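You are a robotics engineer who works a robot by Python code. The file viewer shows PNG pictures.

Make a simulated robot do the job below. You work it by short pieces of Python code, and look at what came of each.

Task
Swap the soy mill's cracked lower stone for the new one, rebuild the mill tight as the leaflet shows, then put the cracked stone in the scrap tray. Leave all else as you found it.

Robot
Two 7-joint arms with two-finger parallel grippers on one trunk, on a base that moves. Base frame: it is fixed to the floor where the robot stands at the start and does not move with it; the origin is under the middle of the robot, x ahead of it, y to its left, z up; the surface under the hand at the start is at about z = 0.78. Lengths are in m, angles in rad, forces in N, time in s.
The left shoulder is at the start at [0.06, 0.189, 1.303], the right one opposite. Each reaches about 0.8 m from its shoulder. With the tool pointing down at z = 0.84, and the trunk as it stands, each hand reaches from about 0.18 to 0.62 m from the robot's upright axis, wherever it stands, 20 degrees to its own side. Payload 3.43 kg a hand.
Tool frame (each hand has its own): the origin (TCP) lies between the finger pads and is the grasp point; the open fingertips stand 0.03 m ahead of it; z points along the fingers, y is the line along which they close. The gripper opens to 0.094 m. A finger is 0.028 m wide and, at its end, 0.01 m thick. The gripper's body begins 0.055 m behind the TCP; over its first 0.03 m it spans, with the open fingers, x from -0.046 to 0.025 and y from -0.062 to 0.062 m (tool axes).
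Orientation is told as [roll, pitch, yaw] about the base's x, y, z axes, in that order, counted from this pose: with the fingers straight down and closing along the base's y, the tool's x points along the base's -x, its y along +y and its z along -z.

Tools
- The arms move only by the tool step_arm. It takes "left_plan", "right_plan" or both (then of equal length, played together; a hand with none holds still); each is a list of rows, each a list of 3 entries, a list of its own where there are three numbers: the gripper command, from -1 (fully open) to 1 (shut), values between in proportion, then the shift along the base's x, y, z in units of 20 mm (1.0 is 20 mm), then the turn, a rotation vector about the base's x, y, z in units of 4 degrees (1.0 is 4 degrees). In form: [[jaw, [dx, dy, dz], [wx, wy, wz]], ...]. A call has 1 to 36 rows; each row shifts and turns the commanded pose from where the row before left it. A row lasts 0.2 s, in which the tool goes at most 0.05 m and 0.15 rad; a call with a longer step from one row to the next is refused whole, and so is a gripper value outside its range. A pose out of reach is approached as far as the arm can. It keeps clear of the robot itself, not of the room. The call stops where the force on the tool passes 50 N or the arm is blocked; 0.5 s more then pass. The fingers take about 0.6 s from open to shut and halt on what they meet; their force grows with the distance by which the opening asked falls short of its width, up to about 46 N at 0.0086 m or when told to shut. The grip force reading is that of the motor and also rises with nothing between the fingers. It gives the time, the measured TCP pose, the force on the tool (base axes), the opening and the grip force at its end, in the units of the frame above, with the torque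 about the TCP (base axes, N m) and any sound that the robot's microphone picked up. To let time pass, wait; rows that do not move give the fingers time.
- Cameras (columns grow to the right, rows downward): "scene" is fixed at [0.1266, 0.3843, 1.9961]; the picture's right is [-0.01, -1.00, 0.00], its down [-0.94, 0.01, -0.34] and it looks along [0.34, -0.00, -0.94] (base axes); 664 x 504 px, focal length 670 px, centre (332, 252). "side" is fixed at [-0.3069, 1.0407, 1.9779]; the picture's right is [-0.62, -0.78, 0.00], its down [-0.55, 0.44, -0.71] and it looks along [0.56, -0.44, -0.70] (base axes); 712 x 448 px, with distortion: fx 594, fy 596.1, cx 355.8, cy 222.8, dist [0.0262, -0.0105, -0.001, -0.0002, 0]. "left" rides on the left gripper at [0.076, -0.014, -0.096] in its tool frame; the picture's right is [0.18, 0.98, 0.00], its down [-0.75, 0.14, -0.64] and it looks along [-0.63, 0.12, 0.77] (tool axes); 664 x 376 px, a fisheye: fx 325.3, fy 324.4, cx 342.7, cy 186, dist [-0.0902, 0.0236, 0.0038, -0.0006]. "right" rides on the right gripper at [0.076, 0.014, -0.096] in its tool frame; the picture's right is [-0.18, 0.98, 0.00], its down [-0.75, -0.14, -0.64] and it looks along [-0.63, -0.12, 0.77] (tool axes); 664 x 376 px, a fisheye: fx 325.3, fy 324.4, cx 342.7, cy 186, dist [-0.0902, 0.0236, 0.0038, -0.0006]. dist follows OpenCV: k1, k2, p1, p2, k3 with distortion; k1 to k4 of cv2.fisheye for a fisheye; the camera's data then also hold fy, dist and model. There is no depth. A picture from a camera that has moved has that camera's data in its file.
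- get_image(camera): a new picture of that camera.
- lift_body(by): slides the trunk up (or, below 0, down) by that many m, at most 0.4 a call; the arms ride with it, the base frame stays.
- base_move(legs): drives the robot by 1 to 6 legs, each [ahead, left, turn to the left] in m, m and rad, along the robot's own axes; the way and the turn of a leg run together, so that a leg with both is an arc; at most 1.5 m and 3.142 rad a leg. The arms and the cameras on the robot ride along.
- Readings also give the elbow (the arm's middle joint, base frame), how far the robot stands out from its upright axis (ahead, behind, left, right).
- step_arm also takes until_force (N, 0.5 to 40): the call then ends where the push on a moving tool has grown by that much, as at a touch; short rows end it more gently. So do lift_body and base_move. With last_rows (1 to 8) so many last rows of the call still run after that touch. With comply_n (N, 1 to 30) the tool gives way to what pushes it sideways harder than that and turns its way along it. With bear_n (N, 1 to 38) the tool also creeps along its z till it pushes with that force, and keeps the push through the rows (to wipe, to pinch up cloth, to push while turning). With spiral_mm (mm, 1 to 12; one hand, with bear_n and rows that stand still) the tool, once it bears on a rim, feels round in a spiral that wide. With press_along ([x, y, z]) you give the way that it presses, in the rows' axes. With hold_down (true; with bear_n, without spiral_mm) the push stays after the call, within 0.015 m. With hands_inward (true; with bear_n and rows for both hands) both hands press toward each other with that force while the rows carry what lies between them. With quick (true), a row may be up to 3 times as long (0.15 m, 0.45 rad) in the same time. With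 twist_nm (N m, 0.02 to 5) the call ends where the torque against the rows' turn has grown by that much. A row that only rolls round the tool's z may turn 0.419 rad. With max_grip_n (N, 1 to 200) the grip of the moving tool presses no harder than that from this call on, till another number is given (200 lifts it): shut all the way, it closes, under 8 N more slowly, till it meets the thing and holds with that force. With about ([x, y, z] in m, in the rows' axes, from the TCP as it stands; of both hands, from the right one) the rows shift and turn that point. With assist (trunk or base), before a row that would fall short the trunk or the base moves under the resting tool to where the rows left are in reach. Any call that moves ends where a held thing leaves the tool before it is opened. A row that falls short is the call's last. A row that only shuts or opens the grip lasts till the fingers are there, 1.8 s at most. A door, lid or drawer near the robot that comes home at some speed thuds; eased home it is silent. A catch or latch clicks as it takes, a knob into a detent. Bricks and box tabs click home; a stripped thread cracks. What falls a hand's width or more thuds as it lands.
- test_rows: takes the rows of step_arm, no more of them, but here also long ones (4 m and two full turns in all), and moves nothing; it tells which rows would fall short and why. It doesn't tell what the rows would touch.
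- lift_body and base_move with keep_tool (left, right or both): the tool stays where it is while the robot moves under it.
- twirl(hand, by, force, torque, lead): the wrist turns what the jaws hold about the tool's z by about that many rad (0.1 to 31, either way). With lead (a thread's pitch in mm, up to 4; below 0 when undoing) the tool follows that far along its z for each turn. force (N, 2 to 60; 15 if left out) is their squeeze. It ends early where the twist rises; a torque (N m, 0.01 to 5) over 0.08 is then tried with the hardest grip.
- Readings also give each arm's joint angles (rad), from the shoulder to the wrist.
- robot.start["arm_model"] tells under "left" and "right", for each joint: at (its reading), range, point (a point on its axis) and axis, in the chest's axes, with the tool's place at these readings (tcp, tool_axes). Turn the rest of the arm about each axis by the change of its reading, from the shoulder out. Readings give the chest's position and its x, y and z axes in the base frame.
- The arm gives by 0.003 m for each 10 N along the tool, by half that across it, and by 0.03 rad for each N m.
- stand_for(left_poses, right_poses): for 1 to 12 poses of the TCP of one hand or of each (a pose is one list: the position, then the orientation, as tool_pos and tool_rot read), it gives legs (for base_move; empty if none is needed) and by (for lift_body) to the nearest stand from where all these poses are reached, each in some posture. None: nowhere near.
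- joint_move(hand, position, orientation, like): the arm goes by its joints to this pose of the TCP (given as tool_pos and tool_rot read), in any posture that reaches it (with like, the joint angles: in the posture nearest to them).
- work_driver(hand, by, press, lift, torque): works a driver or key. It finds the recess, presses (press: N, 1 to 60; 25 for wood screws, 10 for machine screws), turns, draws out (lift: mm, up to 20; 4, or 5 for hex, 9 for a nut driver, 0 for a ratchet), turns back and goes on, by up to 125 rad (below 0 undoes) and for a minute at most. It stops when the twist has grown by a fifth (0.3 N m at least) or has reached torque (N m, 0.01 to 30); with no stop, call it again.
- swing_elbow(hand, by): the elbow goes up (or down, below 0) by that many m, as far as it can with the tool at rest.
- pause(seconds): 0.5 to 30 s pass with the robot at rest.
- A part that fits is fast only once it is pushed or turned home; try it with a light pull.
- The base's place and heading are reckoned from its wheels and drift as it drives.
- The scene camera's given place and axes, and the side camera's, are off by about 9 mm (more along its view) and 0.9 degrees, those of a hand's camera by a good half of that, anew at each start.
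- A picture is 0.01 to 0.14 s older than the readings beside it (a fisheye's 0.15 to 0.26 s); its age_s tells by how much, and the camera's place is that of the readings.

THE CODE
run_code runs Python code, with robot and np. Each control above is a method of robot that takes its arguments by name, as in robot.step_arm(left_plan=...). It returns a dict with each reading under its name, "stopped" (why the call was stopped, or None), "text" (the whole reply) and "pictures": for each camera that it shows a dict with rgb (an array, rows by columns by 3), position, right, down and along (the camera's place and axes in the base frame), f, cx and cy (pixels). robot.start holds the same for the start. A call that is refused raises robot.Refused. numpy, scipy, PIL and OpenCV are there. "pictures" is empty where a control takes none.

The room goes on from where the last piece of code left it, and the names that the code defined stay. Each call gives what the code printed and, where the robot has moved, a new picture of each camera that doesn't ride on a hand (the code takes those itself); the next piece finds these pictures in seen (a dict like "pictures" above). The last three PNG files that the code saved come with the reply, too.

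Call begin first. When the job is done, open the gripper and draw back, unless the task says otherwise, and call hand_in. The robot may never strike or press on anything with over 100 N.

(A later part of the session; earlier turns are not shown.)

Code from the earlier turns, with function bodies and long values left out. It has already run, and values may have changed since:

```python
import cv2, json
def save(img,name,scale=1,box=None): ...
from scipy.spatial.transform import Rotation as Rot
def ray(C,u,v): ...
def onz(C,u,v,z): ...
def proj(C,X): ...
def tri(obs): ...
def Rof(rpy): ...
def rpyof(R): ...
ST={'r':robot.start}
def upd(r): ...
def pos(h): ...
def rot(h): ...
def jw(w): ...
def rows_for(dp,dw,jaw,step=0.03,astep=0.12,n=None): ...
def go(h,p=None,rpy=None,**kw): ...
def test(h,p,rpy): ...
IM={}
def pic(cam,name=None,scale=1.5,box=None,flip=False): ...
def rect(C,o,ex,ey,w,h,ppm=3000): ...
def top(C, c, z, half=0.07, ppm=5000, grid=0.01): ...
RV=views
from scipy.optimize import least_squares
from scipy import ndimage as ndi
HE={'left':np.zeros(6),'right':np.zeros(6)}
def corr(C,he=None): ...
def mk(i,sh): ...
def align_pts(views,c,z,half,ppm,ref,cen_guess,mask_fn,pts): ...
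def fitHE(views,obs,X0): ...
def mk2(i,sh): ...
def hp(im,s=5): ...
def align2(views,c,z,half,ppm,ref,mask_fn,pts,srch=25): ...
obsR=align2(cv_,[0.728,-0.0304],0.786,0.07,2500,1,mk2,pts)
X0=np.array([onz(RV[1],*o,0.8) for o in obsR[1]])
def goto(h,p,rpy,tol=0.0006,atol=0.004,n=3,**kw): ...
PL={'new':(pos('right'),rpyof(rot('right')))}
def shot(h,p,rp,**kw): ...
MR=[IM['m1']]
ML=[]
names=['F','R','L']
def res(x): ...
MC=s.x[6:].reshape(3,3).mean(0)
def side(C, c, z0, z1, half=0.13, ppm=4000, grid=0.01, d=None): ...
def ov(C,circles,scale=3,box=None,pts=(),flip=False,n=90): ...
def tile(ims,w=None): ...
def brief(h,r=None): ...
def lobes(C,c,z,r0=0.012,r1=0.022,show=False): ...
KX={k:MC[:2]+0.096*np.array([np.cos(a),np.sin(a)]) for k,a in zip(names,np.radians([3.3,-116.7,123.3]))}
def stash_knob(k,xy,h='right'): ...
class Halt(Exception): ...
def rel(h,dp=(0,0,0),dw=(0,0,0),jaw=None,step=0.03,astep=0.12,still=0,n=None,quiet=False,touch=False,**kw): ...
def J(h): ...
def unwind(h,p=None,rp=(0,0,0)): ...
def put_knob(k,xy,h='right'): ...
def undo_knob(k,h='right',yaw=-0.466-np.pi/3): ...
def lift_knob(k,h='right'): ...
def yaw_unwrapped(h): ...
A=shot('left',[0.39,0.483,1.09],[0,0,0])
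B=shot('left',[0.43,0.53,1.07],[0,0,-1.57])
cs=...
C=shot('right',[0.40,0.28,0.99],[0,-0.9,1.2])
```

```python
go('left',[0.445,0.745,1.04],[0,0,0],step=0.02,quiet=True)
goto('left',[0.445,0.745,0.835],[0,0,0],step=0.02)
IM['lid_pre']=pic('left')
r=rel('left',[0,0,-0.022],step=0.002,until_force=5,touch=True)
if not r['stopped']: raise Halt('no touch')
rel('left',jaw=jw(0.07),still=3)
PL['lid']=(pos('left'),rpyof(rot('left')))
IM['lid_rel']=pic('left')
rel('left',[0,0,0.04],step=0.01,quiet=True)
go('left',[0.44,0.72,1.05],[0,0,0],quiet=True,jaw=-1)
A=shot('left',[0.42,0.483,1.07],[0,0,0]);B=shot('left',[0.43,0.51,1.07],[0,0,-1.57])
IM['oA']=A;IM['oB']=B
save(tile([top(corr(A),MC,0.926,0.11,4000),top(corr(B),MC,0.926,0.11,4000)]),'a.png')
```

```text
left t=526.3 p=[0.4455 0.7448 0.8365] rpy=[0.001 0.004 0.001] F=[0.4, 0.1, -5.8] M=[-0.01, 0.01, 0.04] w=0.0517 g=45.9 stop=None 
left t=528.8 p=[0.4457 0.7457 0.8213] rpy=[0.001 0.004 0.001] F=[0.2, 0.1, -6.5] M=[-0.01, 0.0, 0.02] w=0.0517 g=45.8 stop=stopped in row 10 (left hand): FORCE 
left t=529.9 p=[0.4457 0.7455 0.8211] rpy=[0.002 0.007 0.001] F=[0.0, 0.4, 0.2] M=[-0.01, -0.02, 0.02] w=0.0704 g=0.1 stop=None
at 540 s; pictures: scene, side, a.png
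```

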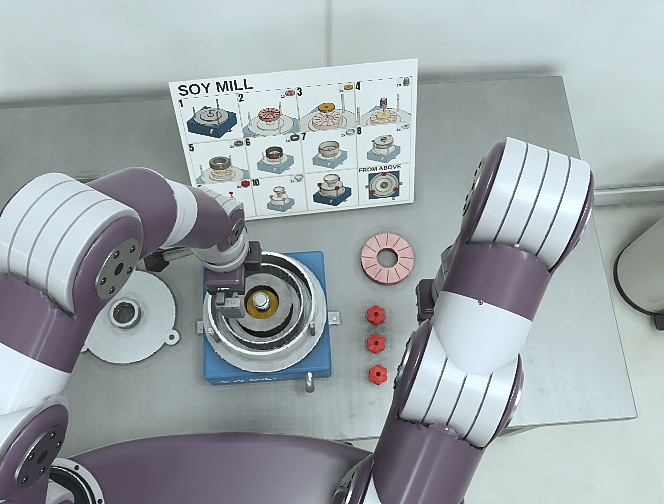

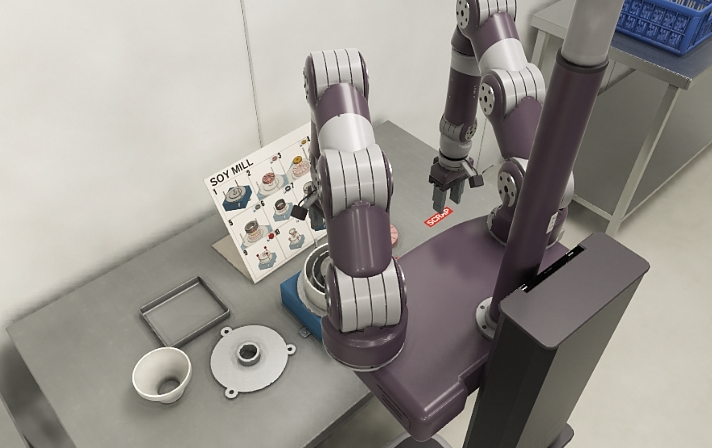

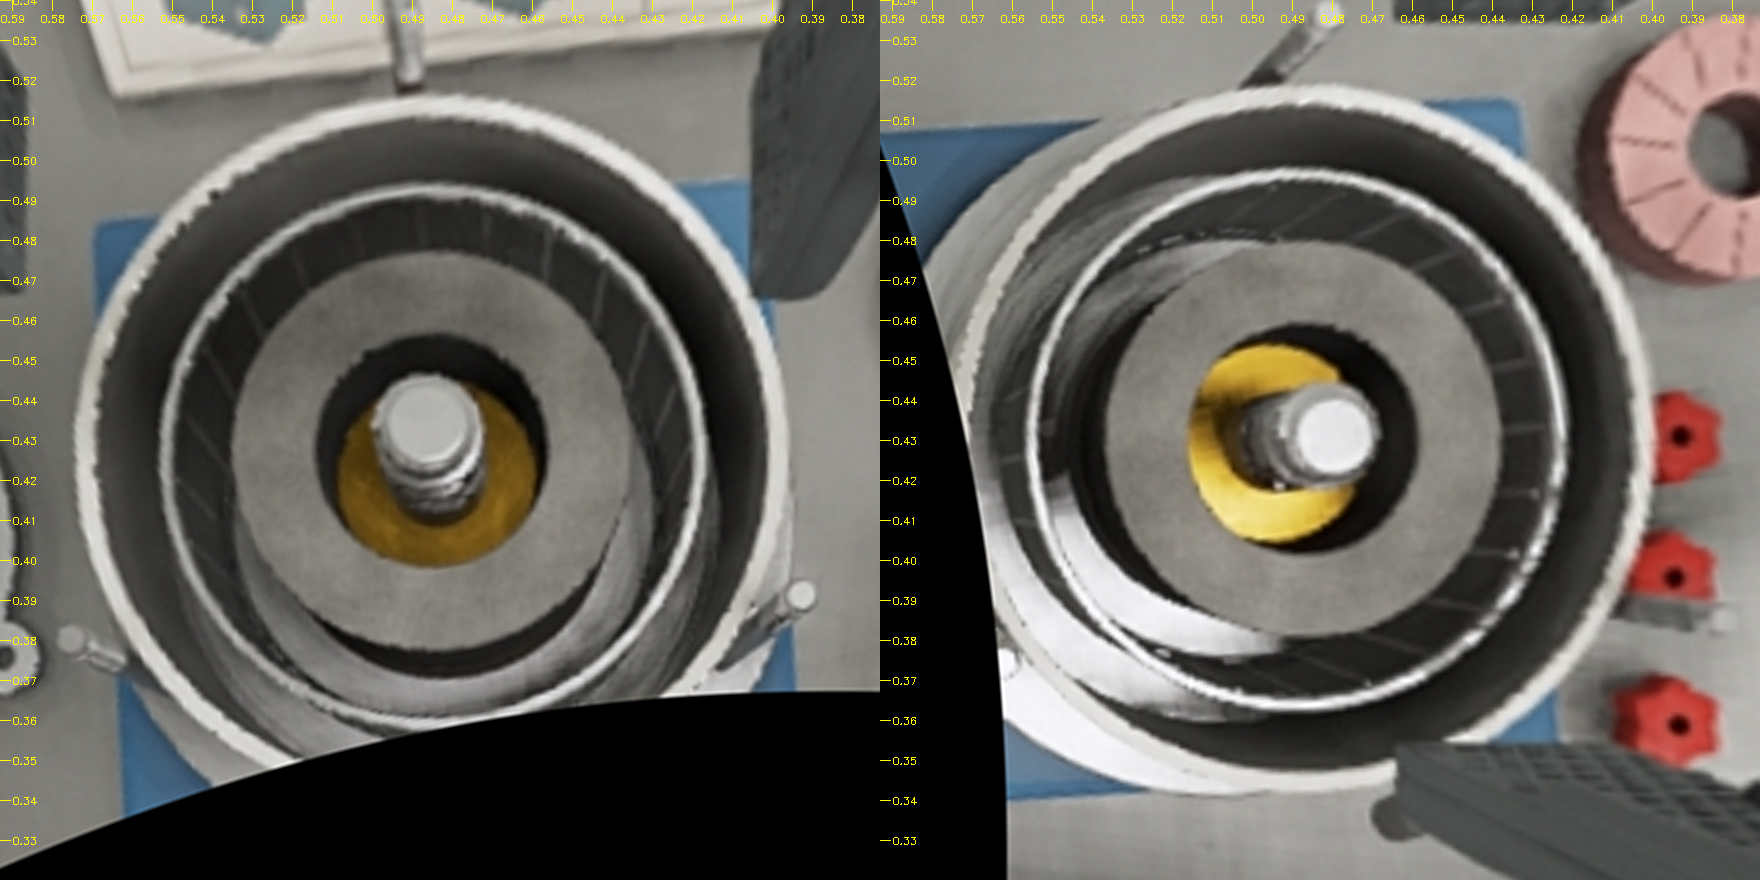

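```python
go('left',[0.42,0.72,1.08],[0,0,0],quiet=True)
go('right',[0.42,0.45,1.07],[0,0,0],quiet=True,jaw=-1)
OV=[IM['oA'],IM['oB'],shot('right',[0.41,0.483,1.07],[0,0,0]),shot('right',[0.43,0.455,1.07],[0,0,1.57]),shot('right',[0.43,0.50,1.07],[0,0,-1.3])]
go('right',[0.38,0.22,1.05],[0,0,0],quiet=True)
def edgepts(C,c,z,r,pol,w=0.003,chan=None,n=120,thr=6,arange=None):
    C=corr(C);a=np.linspace(0,2*np.pi,n,endpoint=False) if arange is None else np.linspace(*arange,n)
    rr=np.linspace(r-w,r+w,41);A,R_=np.meshgrid(a,rr,indexing='ij')
    X=np.stack([c[0]+R_*np.cos(A),c[1]+R_*np.sin(A),np.full(A.shape,z)],-1)
    uv=proj(C,X.reshape(-1,3)).reshape(A.shape+(2,)).astype(np.float32)
    g=(C['rgb'].astype(np.float32)@np.array(chan if chan is not None else [.33,.34,.33],np.float32))
    im=cv2.remap(g,uv[...,0],uv[...,1],cv2.INTER_CUBIC,borderValue=np.nan)
    d=ndi.gaussian_filter1d(im,1.5,axis=1,order=1)/((rr[1]-rr[0])*1000)
    d=np.abs(d) if pol==0 else d*pol
    out=[]
    for i in range(n):
        if np.isnan(d[i]).any(): continue
        j=d[i].argmax()
        if 2<j<38 and d[i,j]>thr: out.append(uv[i,j])
    return C,np.array(out)
def fitcirc(views,c,z,r,pol,w=0.003,fixz=False,fixr=False,it=3,verbose=True,**kw):
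    x=np.array([c[0],c[1],z,r],float)
    for k in range(it):
        E=[edgepts(C,x[:2],x[2],x[3],pol,w if k==0 else w*0.7,**kw) for C in views]
        Ds=[(C['position'],np.array([ray(C,*p) for p in pts])) for C,pts in E if len(pts)>5]
        def res(x):
            o=[]
            for p,d in Ds:
                X=p+d*((x[2]-p[2])/d[:,2])[:,None];o.append((np.hypot(X[:,0]-x[0],X[:,1]-x[1])-x[3])*1000)
            return np.concatenate(o+[[(x[2]-z)*(1e6 if fixz else 1),(x[3]-r)*(1e6 if fixr else 1)]])
        s=least_squares(res,x,loss='cauchy',f_scale=0.4,x_scale=0.001);x=s.x
    if verbose: print('circle',x,'n',[len(d) for p,d in Ds],'mad',np.median(abs(s.fun)).round(2))
    return x
for nm,z,r,pol in [('hous_in',0.924,0.084,1),('bask_in',0.92,0.065,1),('bask_out',0.92,0.068,-1),('ust_out',0.924,0.05,-1),('ust_in',0.924,0.029,1)]:
    print(nm)
    for vs in (OV[:2],OV[2:]): fitcirc(vs,MC,z,r,pol,w=0.004)
```

```text
right t=545.3 p=[0.389  0.2746 1.039 ] rpy=[-0.002  0.001  0.   ] F=[0.3, -0.6, -0.3] M=[0.0, 0.0, 0.01] w=0.0939 g=0.0 stop=None right hand out of reach, approached as far as the arm can: row 3 (row 3: the arm can't take that pose from this posture; short by 0.01 m and 0.0 rad)
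Traceback (most recent call last):
  File "code39", line 3, in <module>
    go('right',[0.42,0.45,1.07],[0,0,0],quiet=True,jaw=-1)
    ~~^^^^^^^^^^^^^^^^^^^^^^^^^^^^^^^^^^^^^^^^^^^^^^^^^^^^
  File "code3", line 35, in go
    return rel(h,dp,dw,**kw)
  File "code30", line 11, in rel
    if bad: raise Halt('move stopped')
            ^^^^^^^^^^^^^^^^^^^^^^^^^^
Halt: move stopped
at 545 s; pictures: scene, side
```

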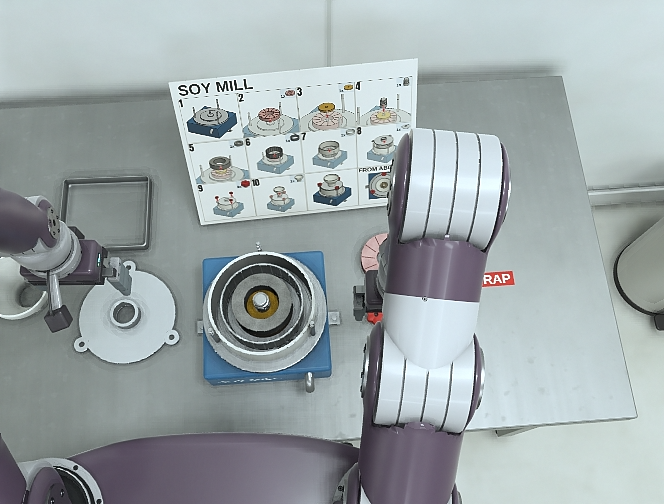

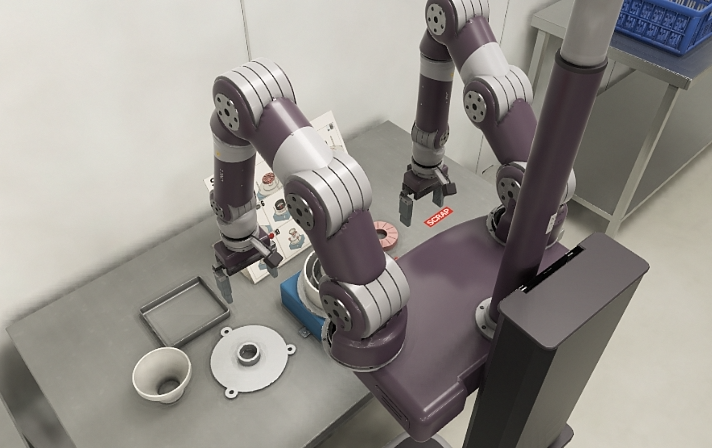

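```python
print(J('right'),J('left'),ST['r']['trunk travel left (down, up)'])
```

```text
[ 0.119  0.873 -0.169  2.44   1.216 -0.003 -1.333] [ 0.112  0.45   0.382  2.035  0.014  0.276 -0.124] [-0.887, 0.103]
at 545 s; pictures: none, as the robot has not moved
```

```python
def plain(h,p,rp=(0,0,0)):
    q=J(h).copy();q[1:6]=[0.5,0.55,1.85,0,0.25];sg=1 if h=='left' else -1;q[6]=sg*rp[2]-q[0]
    r=upd(robot.joint_move(hand=h,position=list(map(float,p)),orientation=list(map(float,rp)),like=list(map(float,q))))
    if r['stopped']: brief(h);raise Halt('joint_move')
    print(J(h))
plain('right',[0.41,0.28,1.07])
OV=[IM['oA'],IM['oB'],shot('right',[0.41,0.483,1.07],[0,0,0]),shot('right',[0.43,0.455,1.07],[0,0,1.57]),shot('right',[0.43,0.50,1.07],[0,0,-1.3])]
go('right',[0.40,0.22,1.07],[0,0,0],quiet=True);print(J('right'))
def edgepts(C,c,z,r,pol,w=0.003,chan=None,n=120,thr=6,arange=None):
    C=corr(C);a=np.linspace(0,2*np.pi,n,endpoint=False) if arange is None else np.linspace(*arange,n)
    rr=np.linspace(r-w,r+w,41);A,R_=np.meshgrid(a,rr,indexing='ij')
    X=np.stack([c[0]+R_*np.cos(A),c[1]+R_*np.sin(A),np.full(A.shape,z)],-1)
    uv=proj(C,X.reshape(-1,3)).reshape(A.shape+(2,)).astype(np.float32)
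    g=(C['rgb'].astype(np.float32)@np.array(chan if chan is not None else [.33,.34,.33],np.float32))
    im=cv2.remap(g,uv[...,0],uv[...,1],cv2.INTER_CUBIC,borderValue=np.nan)
    d=ndi.gaussian_filter1d(im,1.5,axis=1,order=1)/((rr[1]-rr[0])*1000)
    d=np.abs(d) if pol==0 else d*pol
    out=[]
    for i in range(n):
        if np.isnan(d[i]).any(): continue
        j=d[i].argmax()
        if 2<j<38 and d[i,j]>thr: out.append(uv[i,j])
    return C,np.array(out)
def fitcirc(views,c,z,r,pol,w=0.003,fixz=False,fixr=False,it=3,verbose=True,**kw):
    x=np.array([c[0],c[1],z,r],float)
    for k in range(it):
        E=[edgepts(C,x[:2],x[2],x[3],pol,w if k==0 else w*0.7,**kw) for C in views]
        Ds=[(C['position'],np.array([ray(C,*p) for p in pts])) for C,pts in E if len(pts)>5]
        def res(x):
            o=[]
            for p,d in Ds:
                X=p+d*((x[2]-p[2])/d[:,2])[:,None];o.append((np.hypot(X[:,0]-x[0],X[:,1]-x[1])-x[3])*1000)
            return np.concatenate(o+[[(x[2]-z)*(1e6 if fixz else 1),(x[3]-r)*(1e6 if fixr else 1)]])
        s=least_squares(res,x,loss=lambda zz:np.array([np.log1p(zz),1/(1+zz),-1/(1+zz)**2]),f_scale=0.4,x_scale=0.001) if not(fixz or fixr) else None
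        if s is None:
            free=[0,1]+([] if fixz else [2])+([] if fixr else [3])
            def res2(y):
                xx=x.copy();xx[free]=y;return res(xx)[:-2]
            s=least_squares(res2,x[free],loss='cauchy',f_scale=0.4,x_scale=0.001);x=x.copy();x[free]=s.x
        else: x=s.x
    if verbose: print('circle',x,'n',[len(d) for p,d in Ds],'mad',np.median(abs(s.fun)).round(2))
    return x
for nm,z,r,pol in [('hous_in',0.924,0.084,1),('bask_in',0.92,0.065,1),('bask_out',0.92,0.068,-1),('ust_out',0.924,0.05,-1),('ust_in',0.924,0.029,1)]:
    print(nm)
    for vs in (OV[:2],OV[2:]): fitcirc(vs,MC,z,r,pol,w=0.004)
```

```text
[ 0.094  0.846 -0.476  2.536  0.01   0.237 -0.103]
[ 0.291  0.695 -0.094  2.344  0.003  0.199 -0.293]
hous_in
circle [0.4305 0.485  0.9194 0.0858] n [96, 106] mad 0.39
circle [0.4291 0.4833 0.9254 0.0848] n [102, 120, 102] mad 0.31
bask_in
circle [0.4305 0.4851 0.9164 0.0674] n [114, 120] mad 0.42
circle [0.4292 0.4832 0.921  0.0671] n [120, 120, 120] mad 0.33
bask_out
circle [0.4307 0.4848 0.9163 0.0703] n [109, 120] mad 0.32
circle [0.4291 0.4831 0.922  0.0698] n [120, 120, 119] mad 0.37
ust_out
circle [0.4298 0.4852 0.9207 0.0508] n [119, 115] mad 0.41
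circle [0.429  0.4832 0.9258 0.0503] n [120, 120, 116] mad 0.28
ust_in
circle [0.4301 0.4853 0.9195 0.0301] n [120, 115] mad 0.3
circle [0.429  0.4831 0.9255 0.0295] n [120, 120, 116] mad 0.29
at 561 s; pictures: scene, side
```

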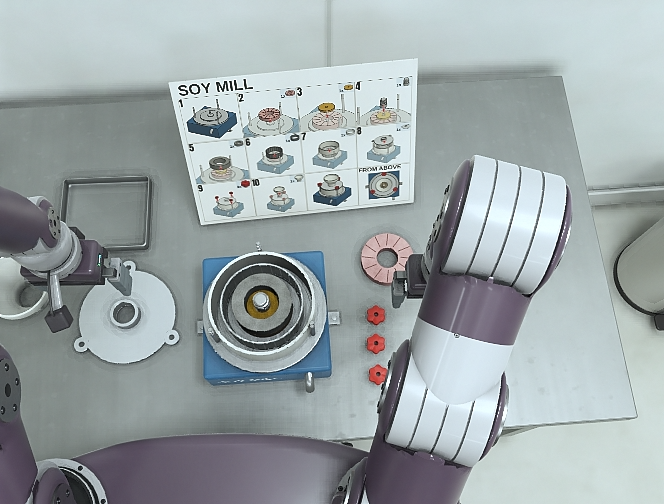

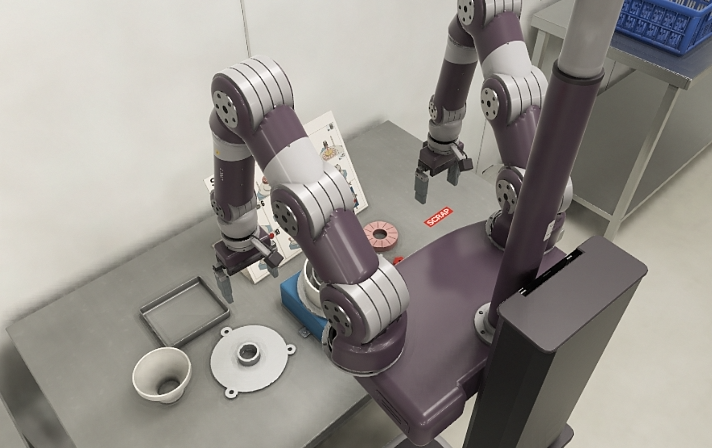

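```python
LV=[IM['oA'],IM['oB']]
for p,rp in [([0.43,0.46,1.05],[0,0,1.57]),([0.43,0.483,1.02],[0,0,0.8]),([0.43,0.483,1.0],[0,0,0]),([0.43,0.54,1.0],[0,0,0]),([0.43,0.483,1.02],[0,0,-0.8]),([0.43,0.483,1.03],[0,-0.3,0]),([0.40,0.483,1.03],[0,0.2,0]),([0.41,0.52,1.03],[-0.3,0,0]),([0.41,0.46,1.03],[0.3,0,0]),([0.38,0.483,1.12],[0,0,0])]:
    if len(LV)==2: go('left',[0.43,0.5,1.07],[0,0,0],quiet=True)
    LV.append(shot('left',p,rp))
print(J('left'))
circs=[(0.9258,0.0503,-1),(0.9255,0.0295,1),(0.9215,0.0671,1),(0.9215,0.0698,-1),(0.9254,0.0848,1)]
def calib(h,views,circs,c0,extra=None):
    he=HE[h].copy();c=np.array(c0[:2])
    for it in range(3):
        E=[]
        for C in views:
            cc=fitcirc([C],c,*circs[0][:2],circs[0][2],w=0.004,fixz=True,fixr=True,verbose=False)[:2]
            for z,r,pol in circs:
                _,pts=edgepts(C,cc,z,r,pol,0.0018,n=60)
                if len(pts)>5:
                    raw=C.get('raw',C);E.append((raw,np.array([ray(raw,*p) for p in pts]),z,r))
        def res(x):
            o=[]
            for raw,d,z,r in E:
                Rt=raw['tR'];dR=Rt@Rot.from_rotvec(x[3:6]).as_matrix()@Rt.T;p=raw['position']+Rt@x[:3];dd=d@dR.T
                X=p+dd*((z+x[8]-p[2])/dd[:,2])[:,None];o.append((np.hypot(X[:,0]-x[6],X[:,1]-x[7])-r)*1000)
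            return np.concatenate(o+[[x[8]*1e4]])
        s=least_squares(res,np.r_[he,c,0],loss='soft_l1',f_scale=0.7,x_scale=0.001);he=s.x[:6];c=s.x[6:8];HE[h]=he
        print(s.x,np.median(abs(s.fun)))
    for C in views: print(fitcirc([C],c,*circs[0][:2],circs[0][2],fixz=True,verbose=False))
    return c
HEL0=HE['left'].copy()
cL=calib('left',LV,circs,[0.4295,0.4835])
```

```text
[-0.637  0.628 -0.157  2.241 -0.01   0.429  0.649]
[ 0.0068 -0.0047 -0.0024 -0.016  -0.0018 -0.013   0.4311  0.4839 -0.0033] 0.7022301219672054
[ 0.0063 -0.0042 -0.0023 -0.016  -0.0002 -0.0126  0.4308  0.4842 -0.0029] 0.6924171376584063
[ 0.0063 -0.0037 -0.0021 -0.0149 -0.0004 -0.0122  0.4309  0.4843 -0.0026] 0.6166715224669023
[0.4281 0.4866 0.9258 0.0493]
[0.4323 0.4867 0.9258 0.0489]
[0.4303 0.4833 0.9258 0.0493]
[0.4291 0.4824 0.9258 0.0491]
[0.4289 0.4846 0.9258 0.0489]
[0.4301 0.4833 0.9258 0.0492]
[0.4301 0.4844 0.9258 0.0492]
[0.4289 0.4844 0.9258 0.049 ]
[0.4306 0.4845 0.9258 0.0496]
[0.4299 0.4842 0.9258 0.0494]
[0.4295 0.483  0.9258 0.0493]
[0.43   0.4828 0.9258 0.0491]
at 582 s; pictures: scene, side
```

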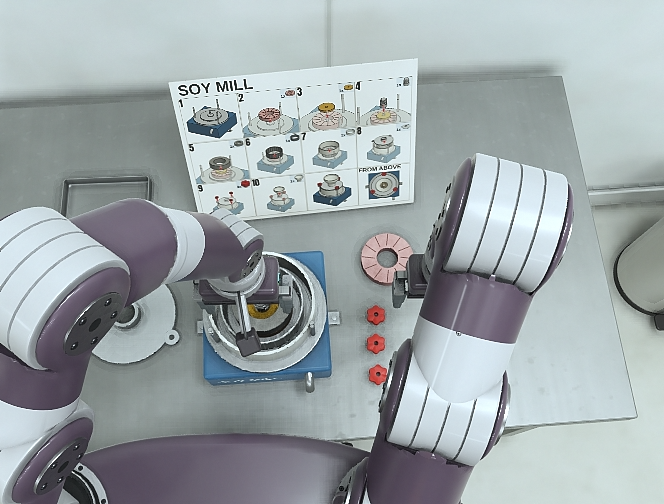

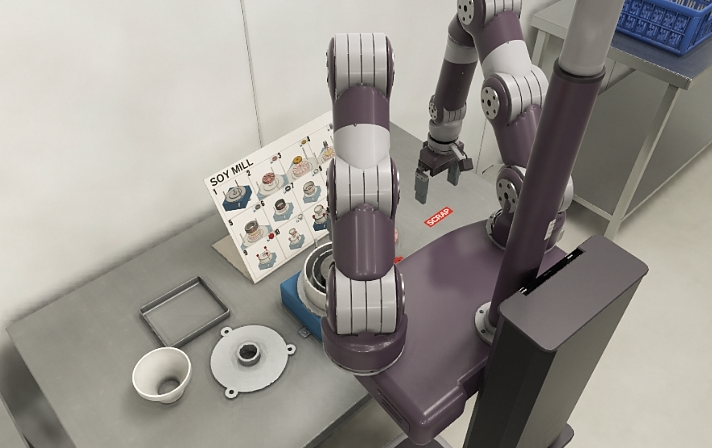

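```python
HEL1=HE['left'].copy()
for he in (HEL0,HEL1):
    HE['left']=he
    for nm in('lid_in','lid_hold','lid_pre'):
        C=IM[nm];tp=C['tp']
        a=fitcirc([C],tp,tp[2]-0.0326,0.089,-1,w=0.004,fixz=True,verbose=False)
        b=fitcirc([C],tp,tp[2]-0.0326+0.02,0.02,1,w=0.004,fixz=True,verbose=False)
        print(nm,a[:2]-tp[:2],a[3],b[:2]-tp[:2],b[3])
    print([fitcirc([C],[0.4295,0.4835],*circs[0][:2],circs[0][2],fixz=True,verbose=False)[[0,1,3]].round(4).tolist() for C in LV])
# camera pose in the tool frame as given: does it carry the reading's noise?
for C in LV[:5]: print(C['tR'].T@(C['position']-C['tp']),C['tR'].T@C['along'],C['tR'].T@C['right'])
```

```text
lid_in [ 0.0003 -0.0006] 0.08969957261496164 [ 0.0027 -0.0002] 0.02090626397219271
lid_hold [-0.0006 -0.0014] 0.09006702158963616 [ 0.0022 -0.0009] 0.02108364748953546
lid_pre [-0.0024 -0.0011] 0.0895764963289208 [ 0.0009 -0.0003] 0.020769564685688836
[[0.4276, 0.4851, 0.0499], [0.4304, 0.4871, 0.0494], [0.4318, 0.483, 0.0499], [0.4294, 0.4816, 0.0498], [0.4286, 0.4841, 0.0497], [0.4294, 0.4816, 0.0503], [0.4291, 0.4843, 0.0499], [0.4278, 0.484, 0.0496], [0.4309, 0.4829, 0.0502], [0.4298, 0.4828, 0.0503], [0.429, 0.4815, 0.0498], [0.4295, 0.48, 0.0496]]
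lid_in [ 0.0002 -0.0001] 0.08781120887699688 [ 0.0022 -0.0008] 0.02039018561527332
lid_hold [-0.0005 -0.0009] 0.08824393214905794 [ 0.0016 -0.0014] 0.02058285907324391
lid_pre [-0.0024 -0.0005] 0.0876524096268387 [ 0.0004 -0.0008] 0.020315836189926505
[[0.4281, 0.4867, 0.0493], [0.4323, 0.4867, 0.0489], [0.4303, 0.4833, 0.0493], [0.4291, 0.4824, 0.0491], [0.4289, 0.4846, 0.0489], [0.4301, 0.4833, 0.0492], [0.4301, 0.4845, 0.0492], [0.4289, 0.4844, 0.049], [0.4306, 0.4845, 0.0496], [0.4299, 0.4842, 0.0494], [0.4296, 0.4829, 0.0493], [0.43, 0.4828, 0.0491]]
[ 0.0765 -0.013  -0.0956] [-0.6305  0.1185  0.7671] [ 0.1845  0.9828 -0.0001]
[ 0.0766 -0.0136 -0.095 ] [-0.6294  0.1201  0.7678] [ 0.1858  0.9825 -0.0014]
[ 0.0766 -0.0159 -0.0956] [-0.6315  0.1177  0.7664] [0.1843 0.9829 0.0009]
[ 0.0769 -0.0141 -0.0959] [-0.6307  0.1188  0.7669] [ 0.1846  0.9828 -0.0003]
[ 0.0759 -0.0132 -0.0951] [-0.6318  0.1186  0.7661] [ 0.1827  0.9832 -0.0015]
at 582 s; pictures: none, as the robot has not moved
```

```python
def mount(views):
    P_=np.array([C['tR'].T@(C['position']-C['tp']) for C in views])
    Rm=Rot.from_matrix([C['tR'].T@np.c_[C['right'],C['down'],C['along']] for C in views])
    print(P_.mean(0),P_.std(0),(Rm*Rm.mean().inv()).as_rotvec().std(0))
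    return P_.mean(0),Rm.mean().as_matrix()
MT={'left':mount(LV+ML),'right':mount(RV+MR+OV[2:])}
def mixed(C,w):
    C=C.get('raw',C);o=dict(C);p,Rm=MT[C['hand']]
    o['position']=(1-w)*C['position']+w*(C['tp']+C['tR']@p)
    Rc=Rot.from_matrix([np.c_[C['right'],C['down'],C['along']],C['tR']@Rm]).mean(weights=[1-w+1e-9,w+1e-9]).as_matrix()
    o['right'],o['down'],o['along']=Rc.T
    return o
for he in (HEL0,HEL1):
  HE['left']=he
  for w in(0,0.5,1):
    a=np.array([fitcirc([mixed(C,w)],[0.4295,0.4835],*circs[0][:2],circs[0][2],fixz=True,verbose=False) for C in LV]);print(w,a.mean(0),a.std(0))
```

```text
[ 0.076  -0.0141 -0.0958] [0.0009 0.0011 0.0009] [0.0014 0.0013 0.0016]
[ 0.0768  0.0139 -0.0963] [0.0008 0.001  0.0006] [0.0011 0.0012 0.0017]
0 [0.4294 0.4832 0.9258 0.0499] [0.0011 0.0018 0.     0.0003]
0.5 [0.4292 0.4832 0.9258 0.0499] [0.0008 0.0013 0.     0.0002]
1 [0.429  0.4832 0.9258 0.0499] [0.0006 0.001  0.     0.0001]
0 [0.4298 0.4842 0.9258 0.0492] [0.001  0.0013 0.     0.0002]
0.5 [0.4296 0.4842 0.9258 0.0492] [0.0008 0.0009 0.     0.0001]
1 [0.4294 0.4842 0.9258 0.0492] [0.0008 0.0008 0.     0.0001]
at 582 s; pictures: none, as the robot has not moved
```

```python
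def corr(C,he=None):
    if 'hand' not in C: return C
    he=HE[C['hand']] if he is None else he
    raw=C.get('raw',C);raw=raw if raw.get('mixed') else dict(mixed(raw,1.0),mixed=True)
    o=dict(raw); o['raw']=raw
    Rt=raw['tR']; dR=Rt@Rot.from_rotvec(he[3:6]).as_matrix()@Rt.T
    o['position']=raw['position']+Rt@he[:3]
    for k in('right','down','along'): o[k]=dR@raw[k]
    return o
RVm=[corr(C,np.zeros(6)) for C in RV]
s=fitHE(RVm,obsR,X0);print(HE['right'],s.x[:6],np.sqrt(np.mean(s.fun**2)),s.x[6:].reshape(-1,3).mean(0))
HE['right']=s.x[:6]
for nm,z,r,pol in [('hous_in',0.925,0.085,1),('bask_in',0.921,0.067,1),('bask_out',0.921,0.07,-1),('ust_out',0.925,0.05,-1),('ust_in',0.925,0.0295,1)]:
    fitcirc(OV[2:],MC,z,r,pol)
circs=[(0.926,0.050,-1),(0.926,0.0295,1),(0.9215,0.067,1),(0.9215,0.070,-1),(0.926,0.085,1)]
def calib(h,views,circs,c0):
    he=HE[h].copy();c=np.array(c0[:2])
    for it in range(2):
        E=[]
        for C in views:
            cc=fitcirc([C],c,*circs[0][:2],circs[0][2],w=0.004,fixz=True,fixr=True,verbose=False)[:2]
            raw=corr(C)['raw']
            for j,(z,r,pol) in enumerate(circs):
                _,pts=edgepts(C,cc,z,r,pol,0.002,n=60)
                if len(pts)>5: E.append((raw,np.array([ray(raw,*p) for p in pts]),z,r))
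        def res(x):
            o=[]
            for raw,d,z,r in E:
                Rt=raw['tR'];dR=Rt@Rot.from_rotvec(x[3:6]).as_matrix()@Rt.T;p=raw['position']+Rt@x[:3];dd=d@dR.T
                X=p+dd*((z-p[2])/dd[:,2])[:,None];o.append((np.hypot(X[:,0]-x[6],X[:,1]-x[7])-r)*1000)
            return np.concatenate(o)
        s=least_squares(res,np.r_[he,c],loss='soft_l1',f_scale=0.7,x_scale=0.001);he=s.x[:6];c=s.x[6:8];HE[h]=he
        print(s.x,np.median(abs(s.fun)))
    a=np.array([fitcirc([C],c,*circs[0][:2],circs[0][2],fixz=True,verbose=False) for C in views]);print(a.mean(0),a.std(0))
    return c
HE['left']=HEL0.copy();cL=calib('left',LV,circs,[0.4295,0.4835])
for nm in('lid_in','lid_hold','lid_pre'):
    C=IM[nm];tp=C['tp']
    a=fitcirc([C],tp,tp[2]-0.0326,0.089,-1,w=0.004,fixz=True,verbose=False)
    b=fitcirc([C],tp,tp[2]-0.0326+0.022,0.02,1,w=0.004,fixz=True,verbose=False)
    print(nm,a[:2]-tp[:2],a[3],b[:2]-tp[:2],b[3])
```

```text
[ 0.0097  0.0017 -0.0064 -0.0087 -0.0002 -0.006 ] [ 0.0081  0.0014 -0.0064 -0.0109  0.0044 -0.009 ] 1.0940432551038937 [ 0.7289 -0.0296  0.7997]
circle [0.4302 0.484  0.9245 0.0848] n [103, 105, 101] mad 0.46
circle [0.4305 0.4837 0.9199 0.0672] n [120, 92, 120] mad 0.34
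circle [0.4305 0.4836 0.9206 0.07  ] n [120, 88, 119] mad 0.34
circle [0.4303 0.4837 0.9249 0.0503] n [120, 101, 116] mad 0.34
circle [0.4303 0.4837 0.9244 0.0295] n [120, 107, 114] mad 0.42
[ 0.0093 -0.0002 -0.0057 -0.001  -0.0078 -0.0005  0.4299  0.4838] 0.510674810194775
[ 0.0093 -0.0002 -0.0057 -0.0013 -0.008   0.      0.4299  0.4838] 0.51413002769711
[0.4299 0.4838 0.926  0.0502] [0.0004 0.0007 0.     0.0002]
lid_in [0.     0.0008] 0.09021621603991409 [-0.0001  0.0011] 0.02045680011964114
lid_hold [-0.0002  0.0009] 0.09017235769122882 [0.0005 0.0012] 0.020818855018420568
lid_pre [-0.0008  0.0009] 0.09017617097072017 [0.0003 0.0012] 0.020673940592640407
at 582 s; pictures: none, as the robot has not moved
```

```python
MC=np.array([0.4300,0.4837,0.926])
go('left',[0.43,0.5706,1.0],[0,0,0],quiet=True,jaw=jw(0.010))
goto('left',[0.43,0.5706,0.962],[0,0,0],step=0.01,still=1)
C=pic('left','a',2)
x=fitcirc([C],MC,0.926,0.085,1,fixz=True);print(C['tp'][:2]-x[:2])
x=fitcirc([C],MC,0.926,0.05,-1,fixz=True);print(C['tp'][:2]-x[:2])
```

```text
left t=587.5 p=[0.431  0.5715 0.962 ] rpy=[-0.007 -0.002 -0.006] F=[-0.3, -0.3, 0.6] M=[-0.01, 0.02, 0.0] w=0.01 g=0.1 stop=None 
circle [0.4311 0.4837 0.926  0.0853] n [82] mad 0.2
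[-0.0001  0.0878]
circle [0.4311 0.4836 0.926  0.0507] n [120] mad 0.16
[-0.0001  0.0879]
at 587 s; pictures: scene, side, a.png
```

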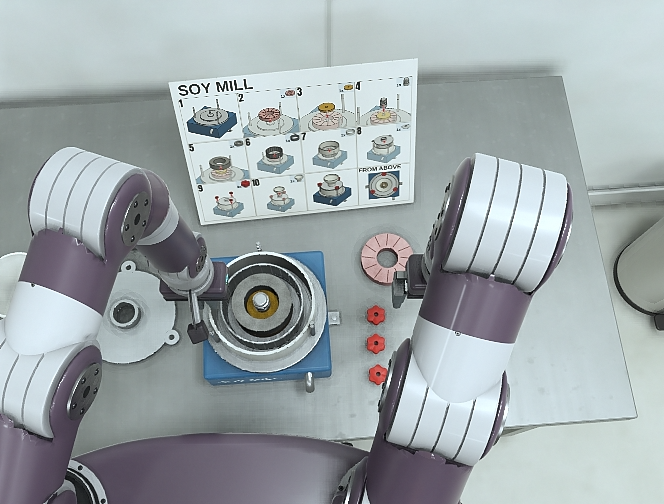

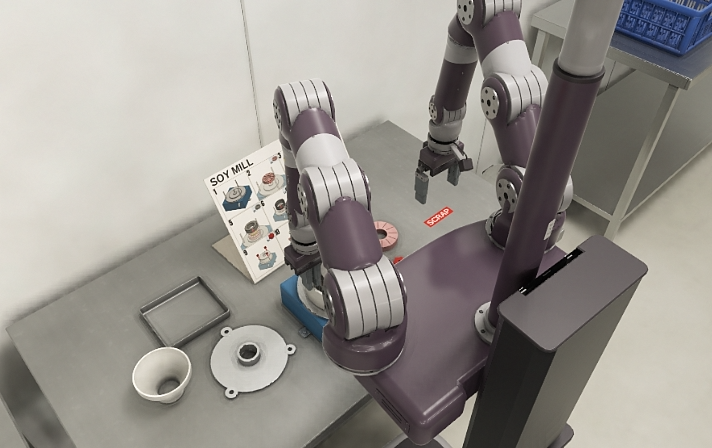

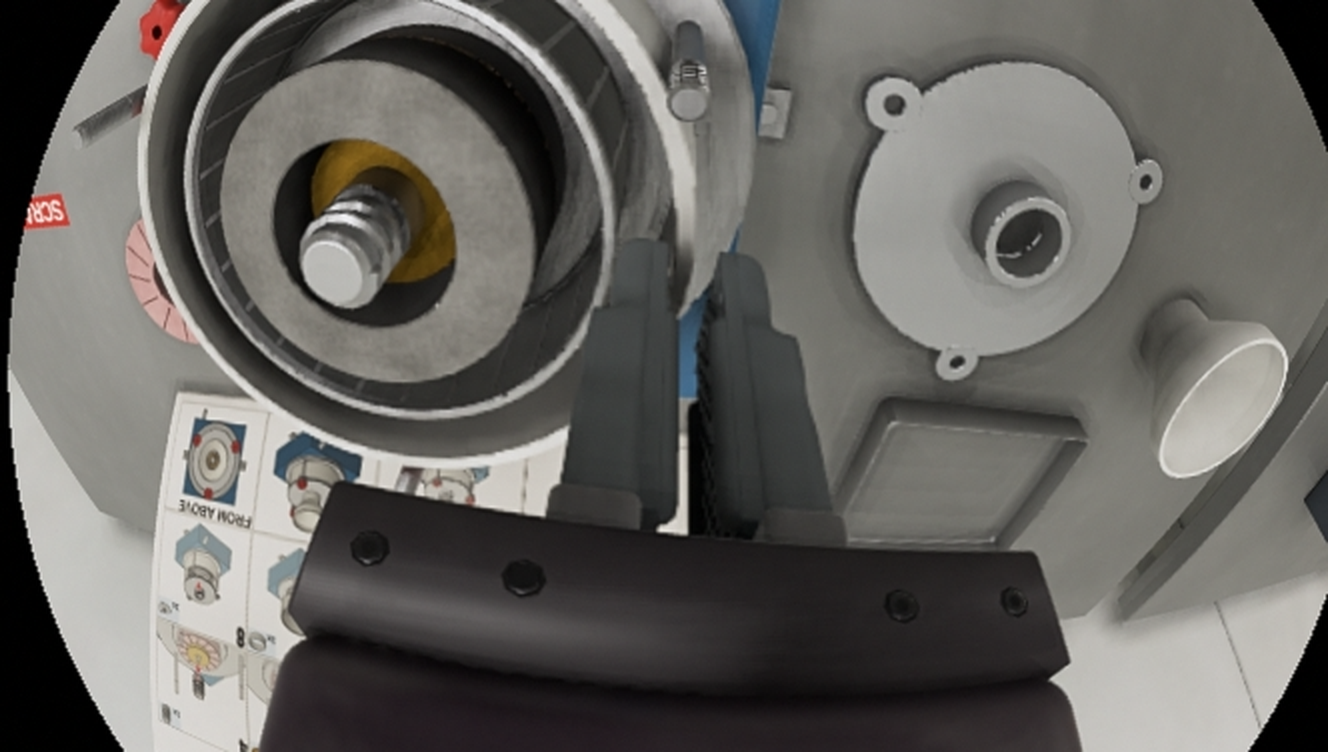

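```python
rel('left',[0,-0.0012,0],still=1)
rel('left',[0,0,-0.024],step=0.002,until_force=3)
C=pic('left','a',2)
x=fitcirc([C],MC,0.926,0.085,1,fixz=True);print(C['tp'][:2]-x[:2])
rel('left',jaw=1,still=3,max_grip_n=45)
PL['hous_in']=(pos('left'),rpyof(rot('left')))
C=pic('left','hous_in',2)
x=fitcirc([C],MC,0.926,0.085,1,fixz=True);print(C['tp'][:2]-x[:2])
```

```text
left t=588.2 p=[0.4297 0.5693 0.9616] rpy=[-0.007 -0.002 -0.006] F=[0.4, -0.9, -0.1] M=[-0.02, -0.02, -0.01] w=0.01 g=0.0 stop=None 
left t=591.1 p=[0.4304 0.5684 0.9379] rpy=[-0.005 -0.003 -0.004] F=[0.4, 0.3, 0.2] M=[-0.01, 0.0, 0.03] w=0.01 g=0.1 stop=None 
circle [0.4309 0.4819 0.926  0.0852] n [71] mad 0.21
[-0.0005  0.0865]
left t=593.0 p=[0.4305 0.5683 0.9381] rpy=[-0.003 -0.003 -0.002] F=[-0.4, 0.7, 1.7] M=[0.11, -0.09, 0.03] w=0.0049 g=46.4 stop=None 
circle [0.4325 0.4821 0.926  0.0853] n [73] mad 0.13
[-0.002   0.0862]
at 593 s; pictures: scene, side, a.png, hous_in.png
```

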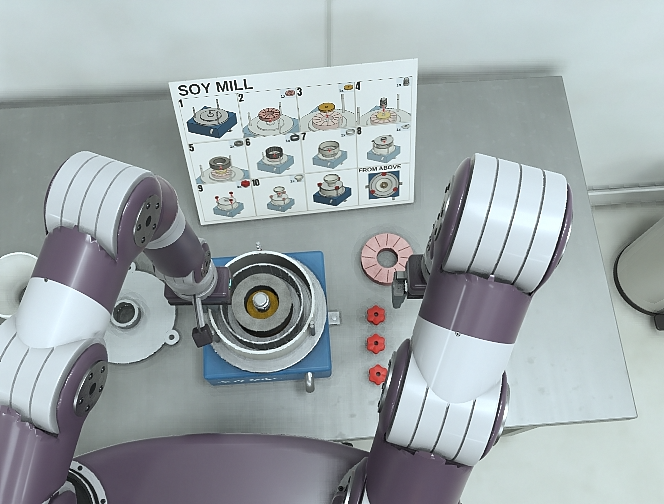

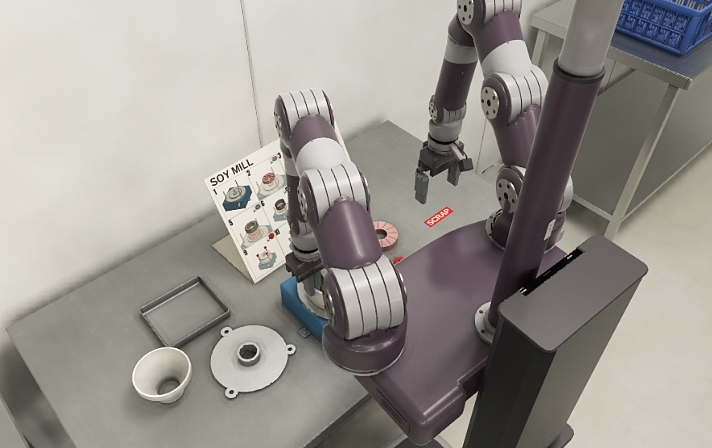

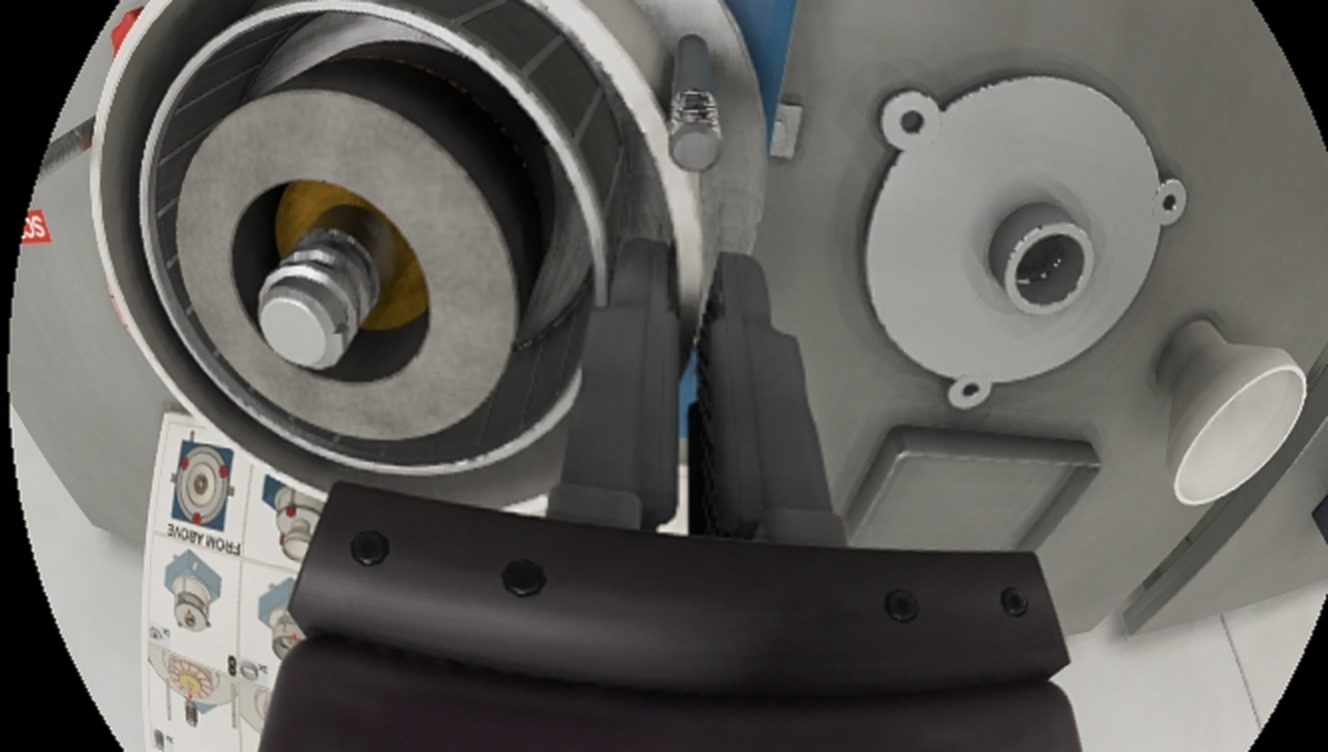

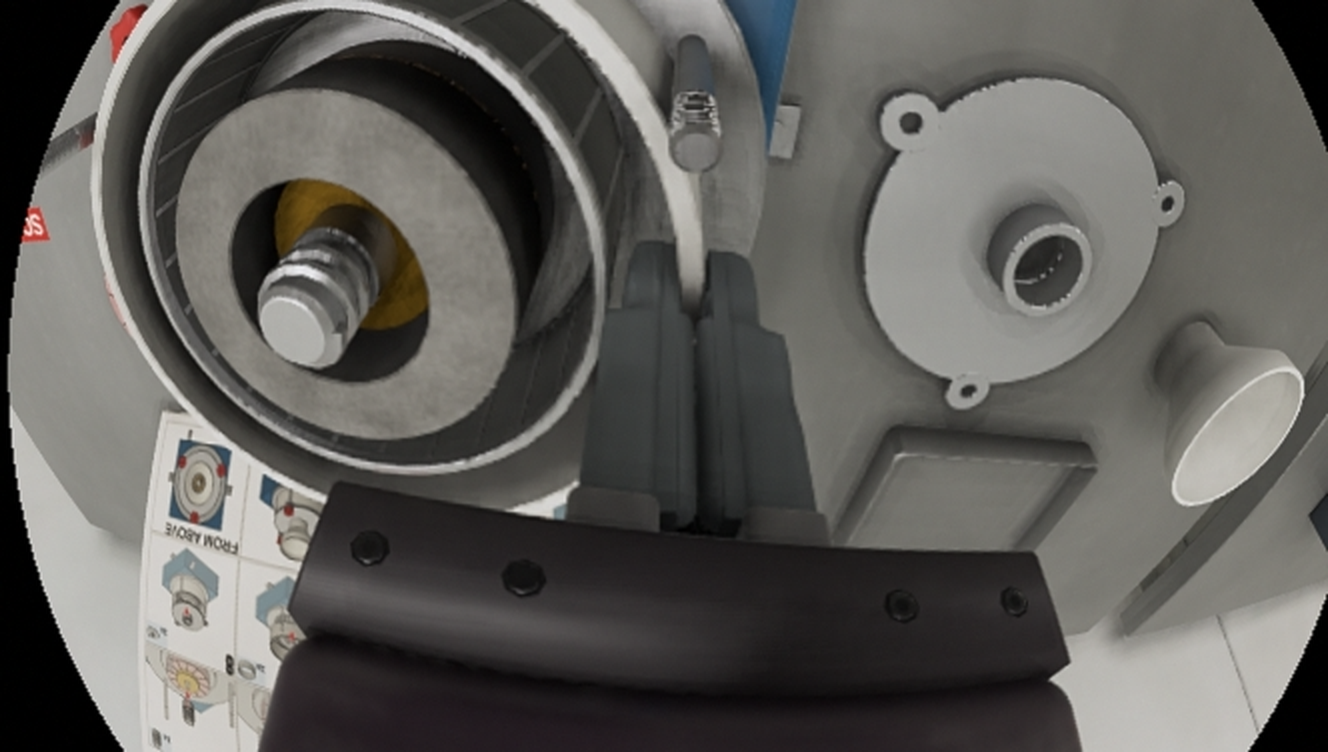

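```python
rel('left',[0,0,0.01],step=0.002,until_force=8,still=2)
rel('left',[0,0,0.09],step=0.004,until_force=6,still=2)
C=pic('left','hous_hold',2)
x=fitcirc([C],MC,C['tp'][2]-0.012,0.085,1,fixr=True);print(C['tp']-x[:3])
```

```text
left t=594.5 p=[0.4304 0.5698 0.9484] rpy=[-0.004  0.002 -0.001] F=[-1.1, -0.4, -1.4] M=[0.09, 0.01, -0.06] w=0.0049 g=46.2 stop=None 
left t=600.7 p=[0.4315 0.5685 1.0381] rpy=[-0.006  0.002  0.001] F=[-0.3, -0.6, -0.4] M=[0.1, -0.05, -0.01] w=0.0049 g=46.5 stop=None 
circle [0.433  0.4822 1.0266 0.085 ] n [75] mad 0.23
[-0.0015  0.0863  0.0115]
at 601 s; pictures: scene, side, hous_hold.png
```

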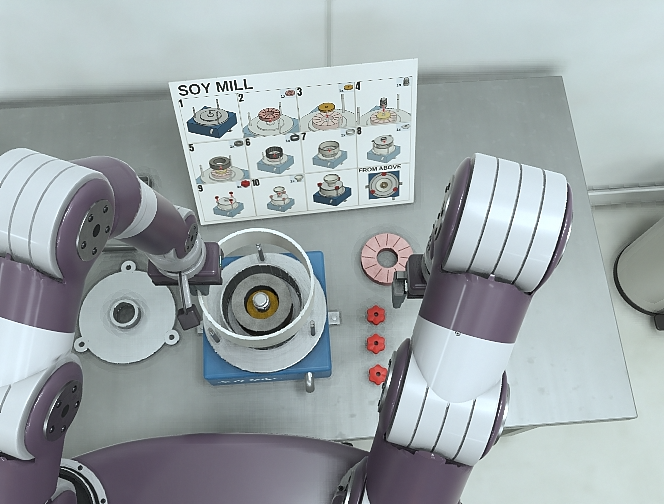

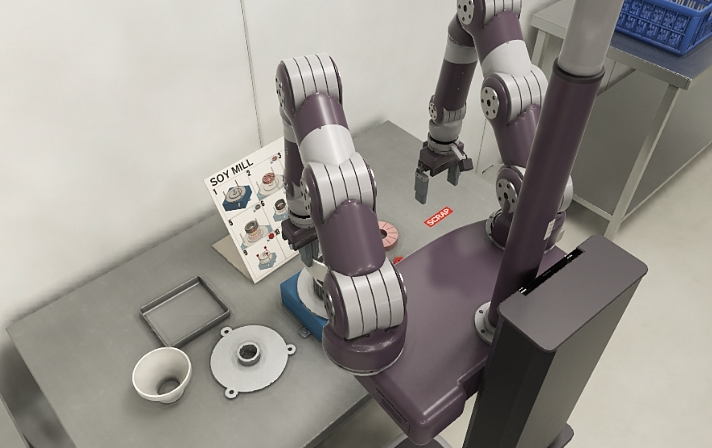

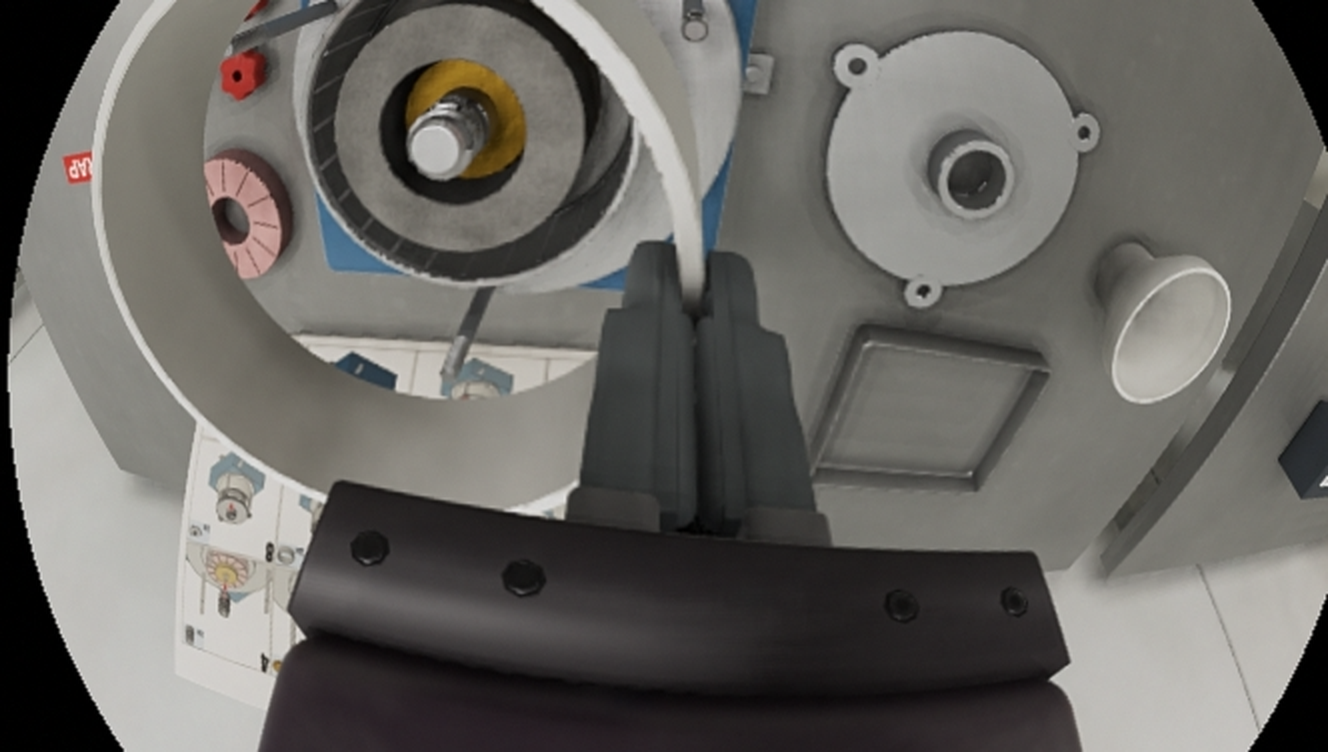

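```python
go('left',[0.40,0.90,1.05],[0,0,0],step=0.025,quiet=True)
go('left',[0.297,0.98,1.0],[0,0,0],step=0.025,quiet=True)
goto('left',[0.297,0.98,0.90],[0,0,0],step=0.02)
pic('left','a',2);
```

```text
left t=609.8 p=[0.297  0.9813 0.9002] rpy=[ 0.001  0.002 -0.004] F=[0.6, -0.3, -2.1] M=[0.13, 0.01, -0.01] w=0.0049 g=45.8 stop=None
at 610 s; pictures: scene, side, a.png
```

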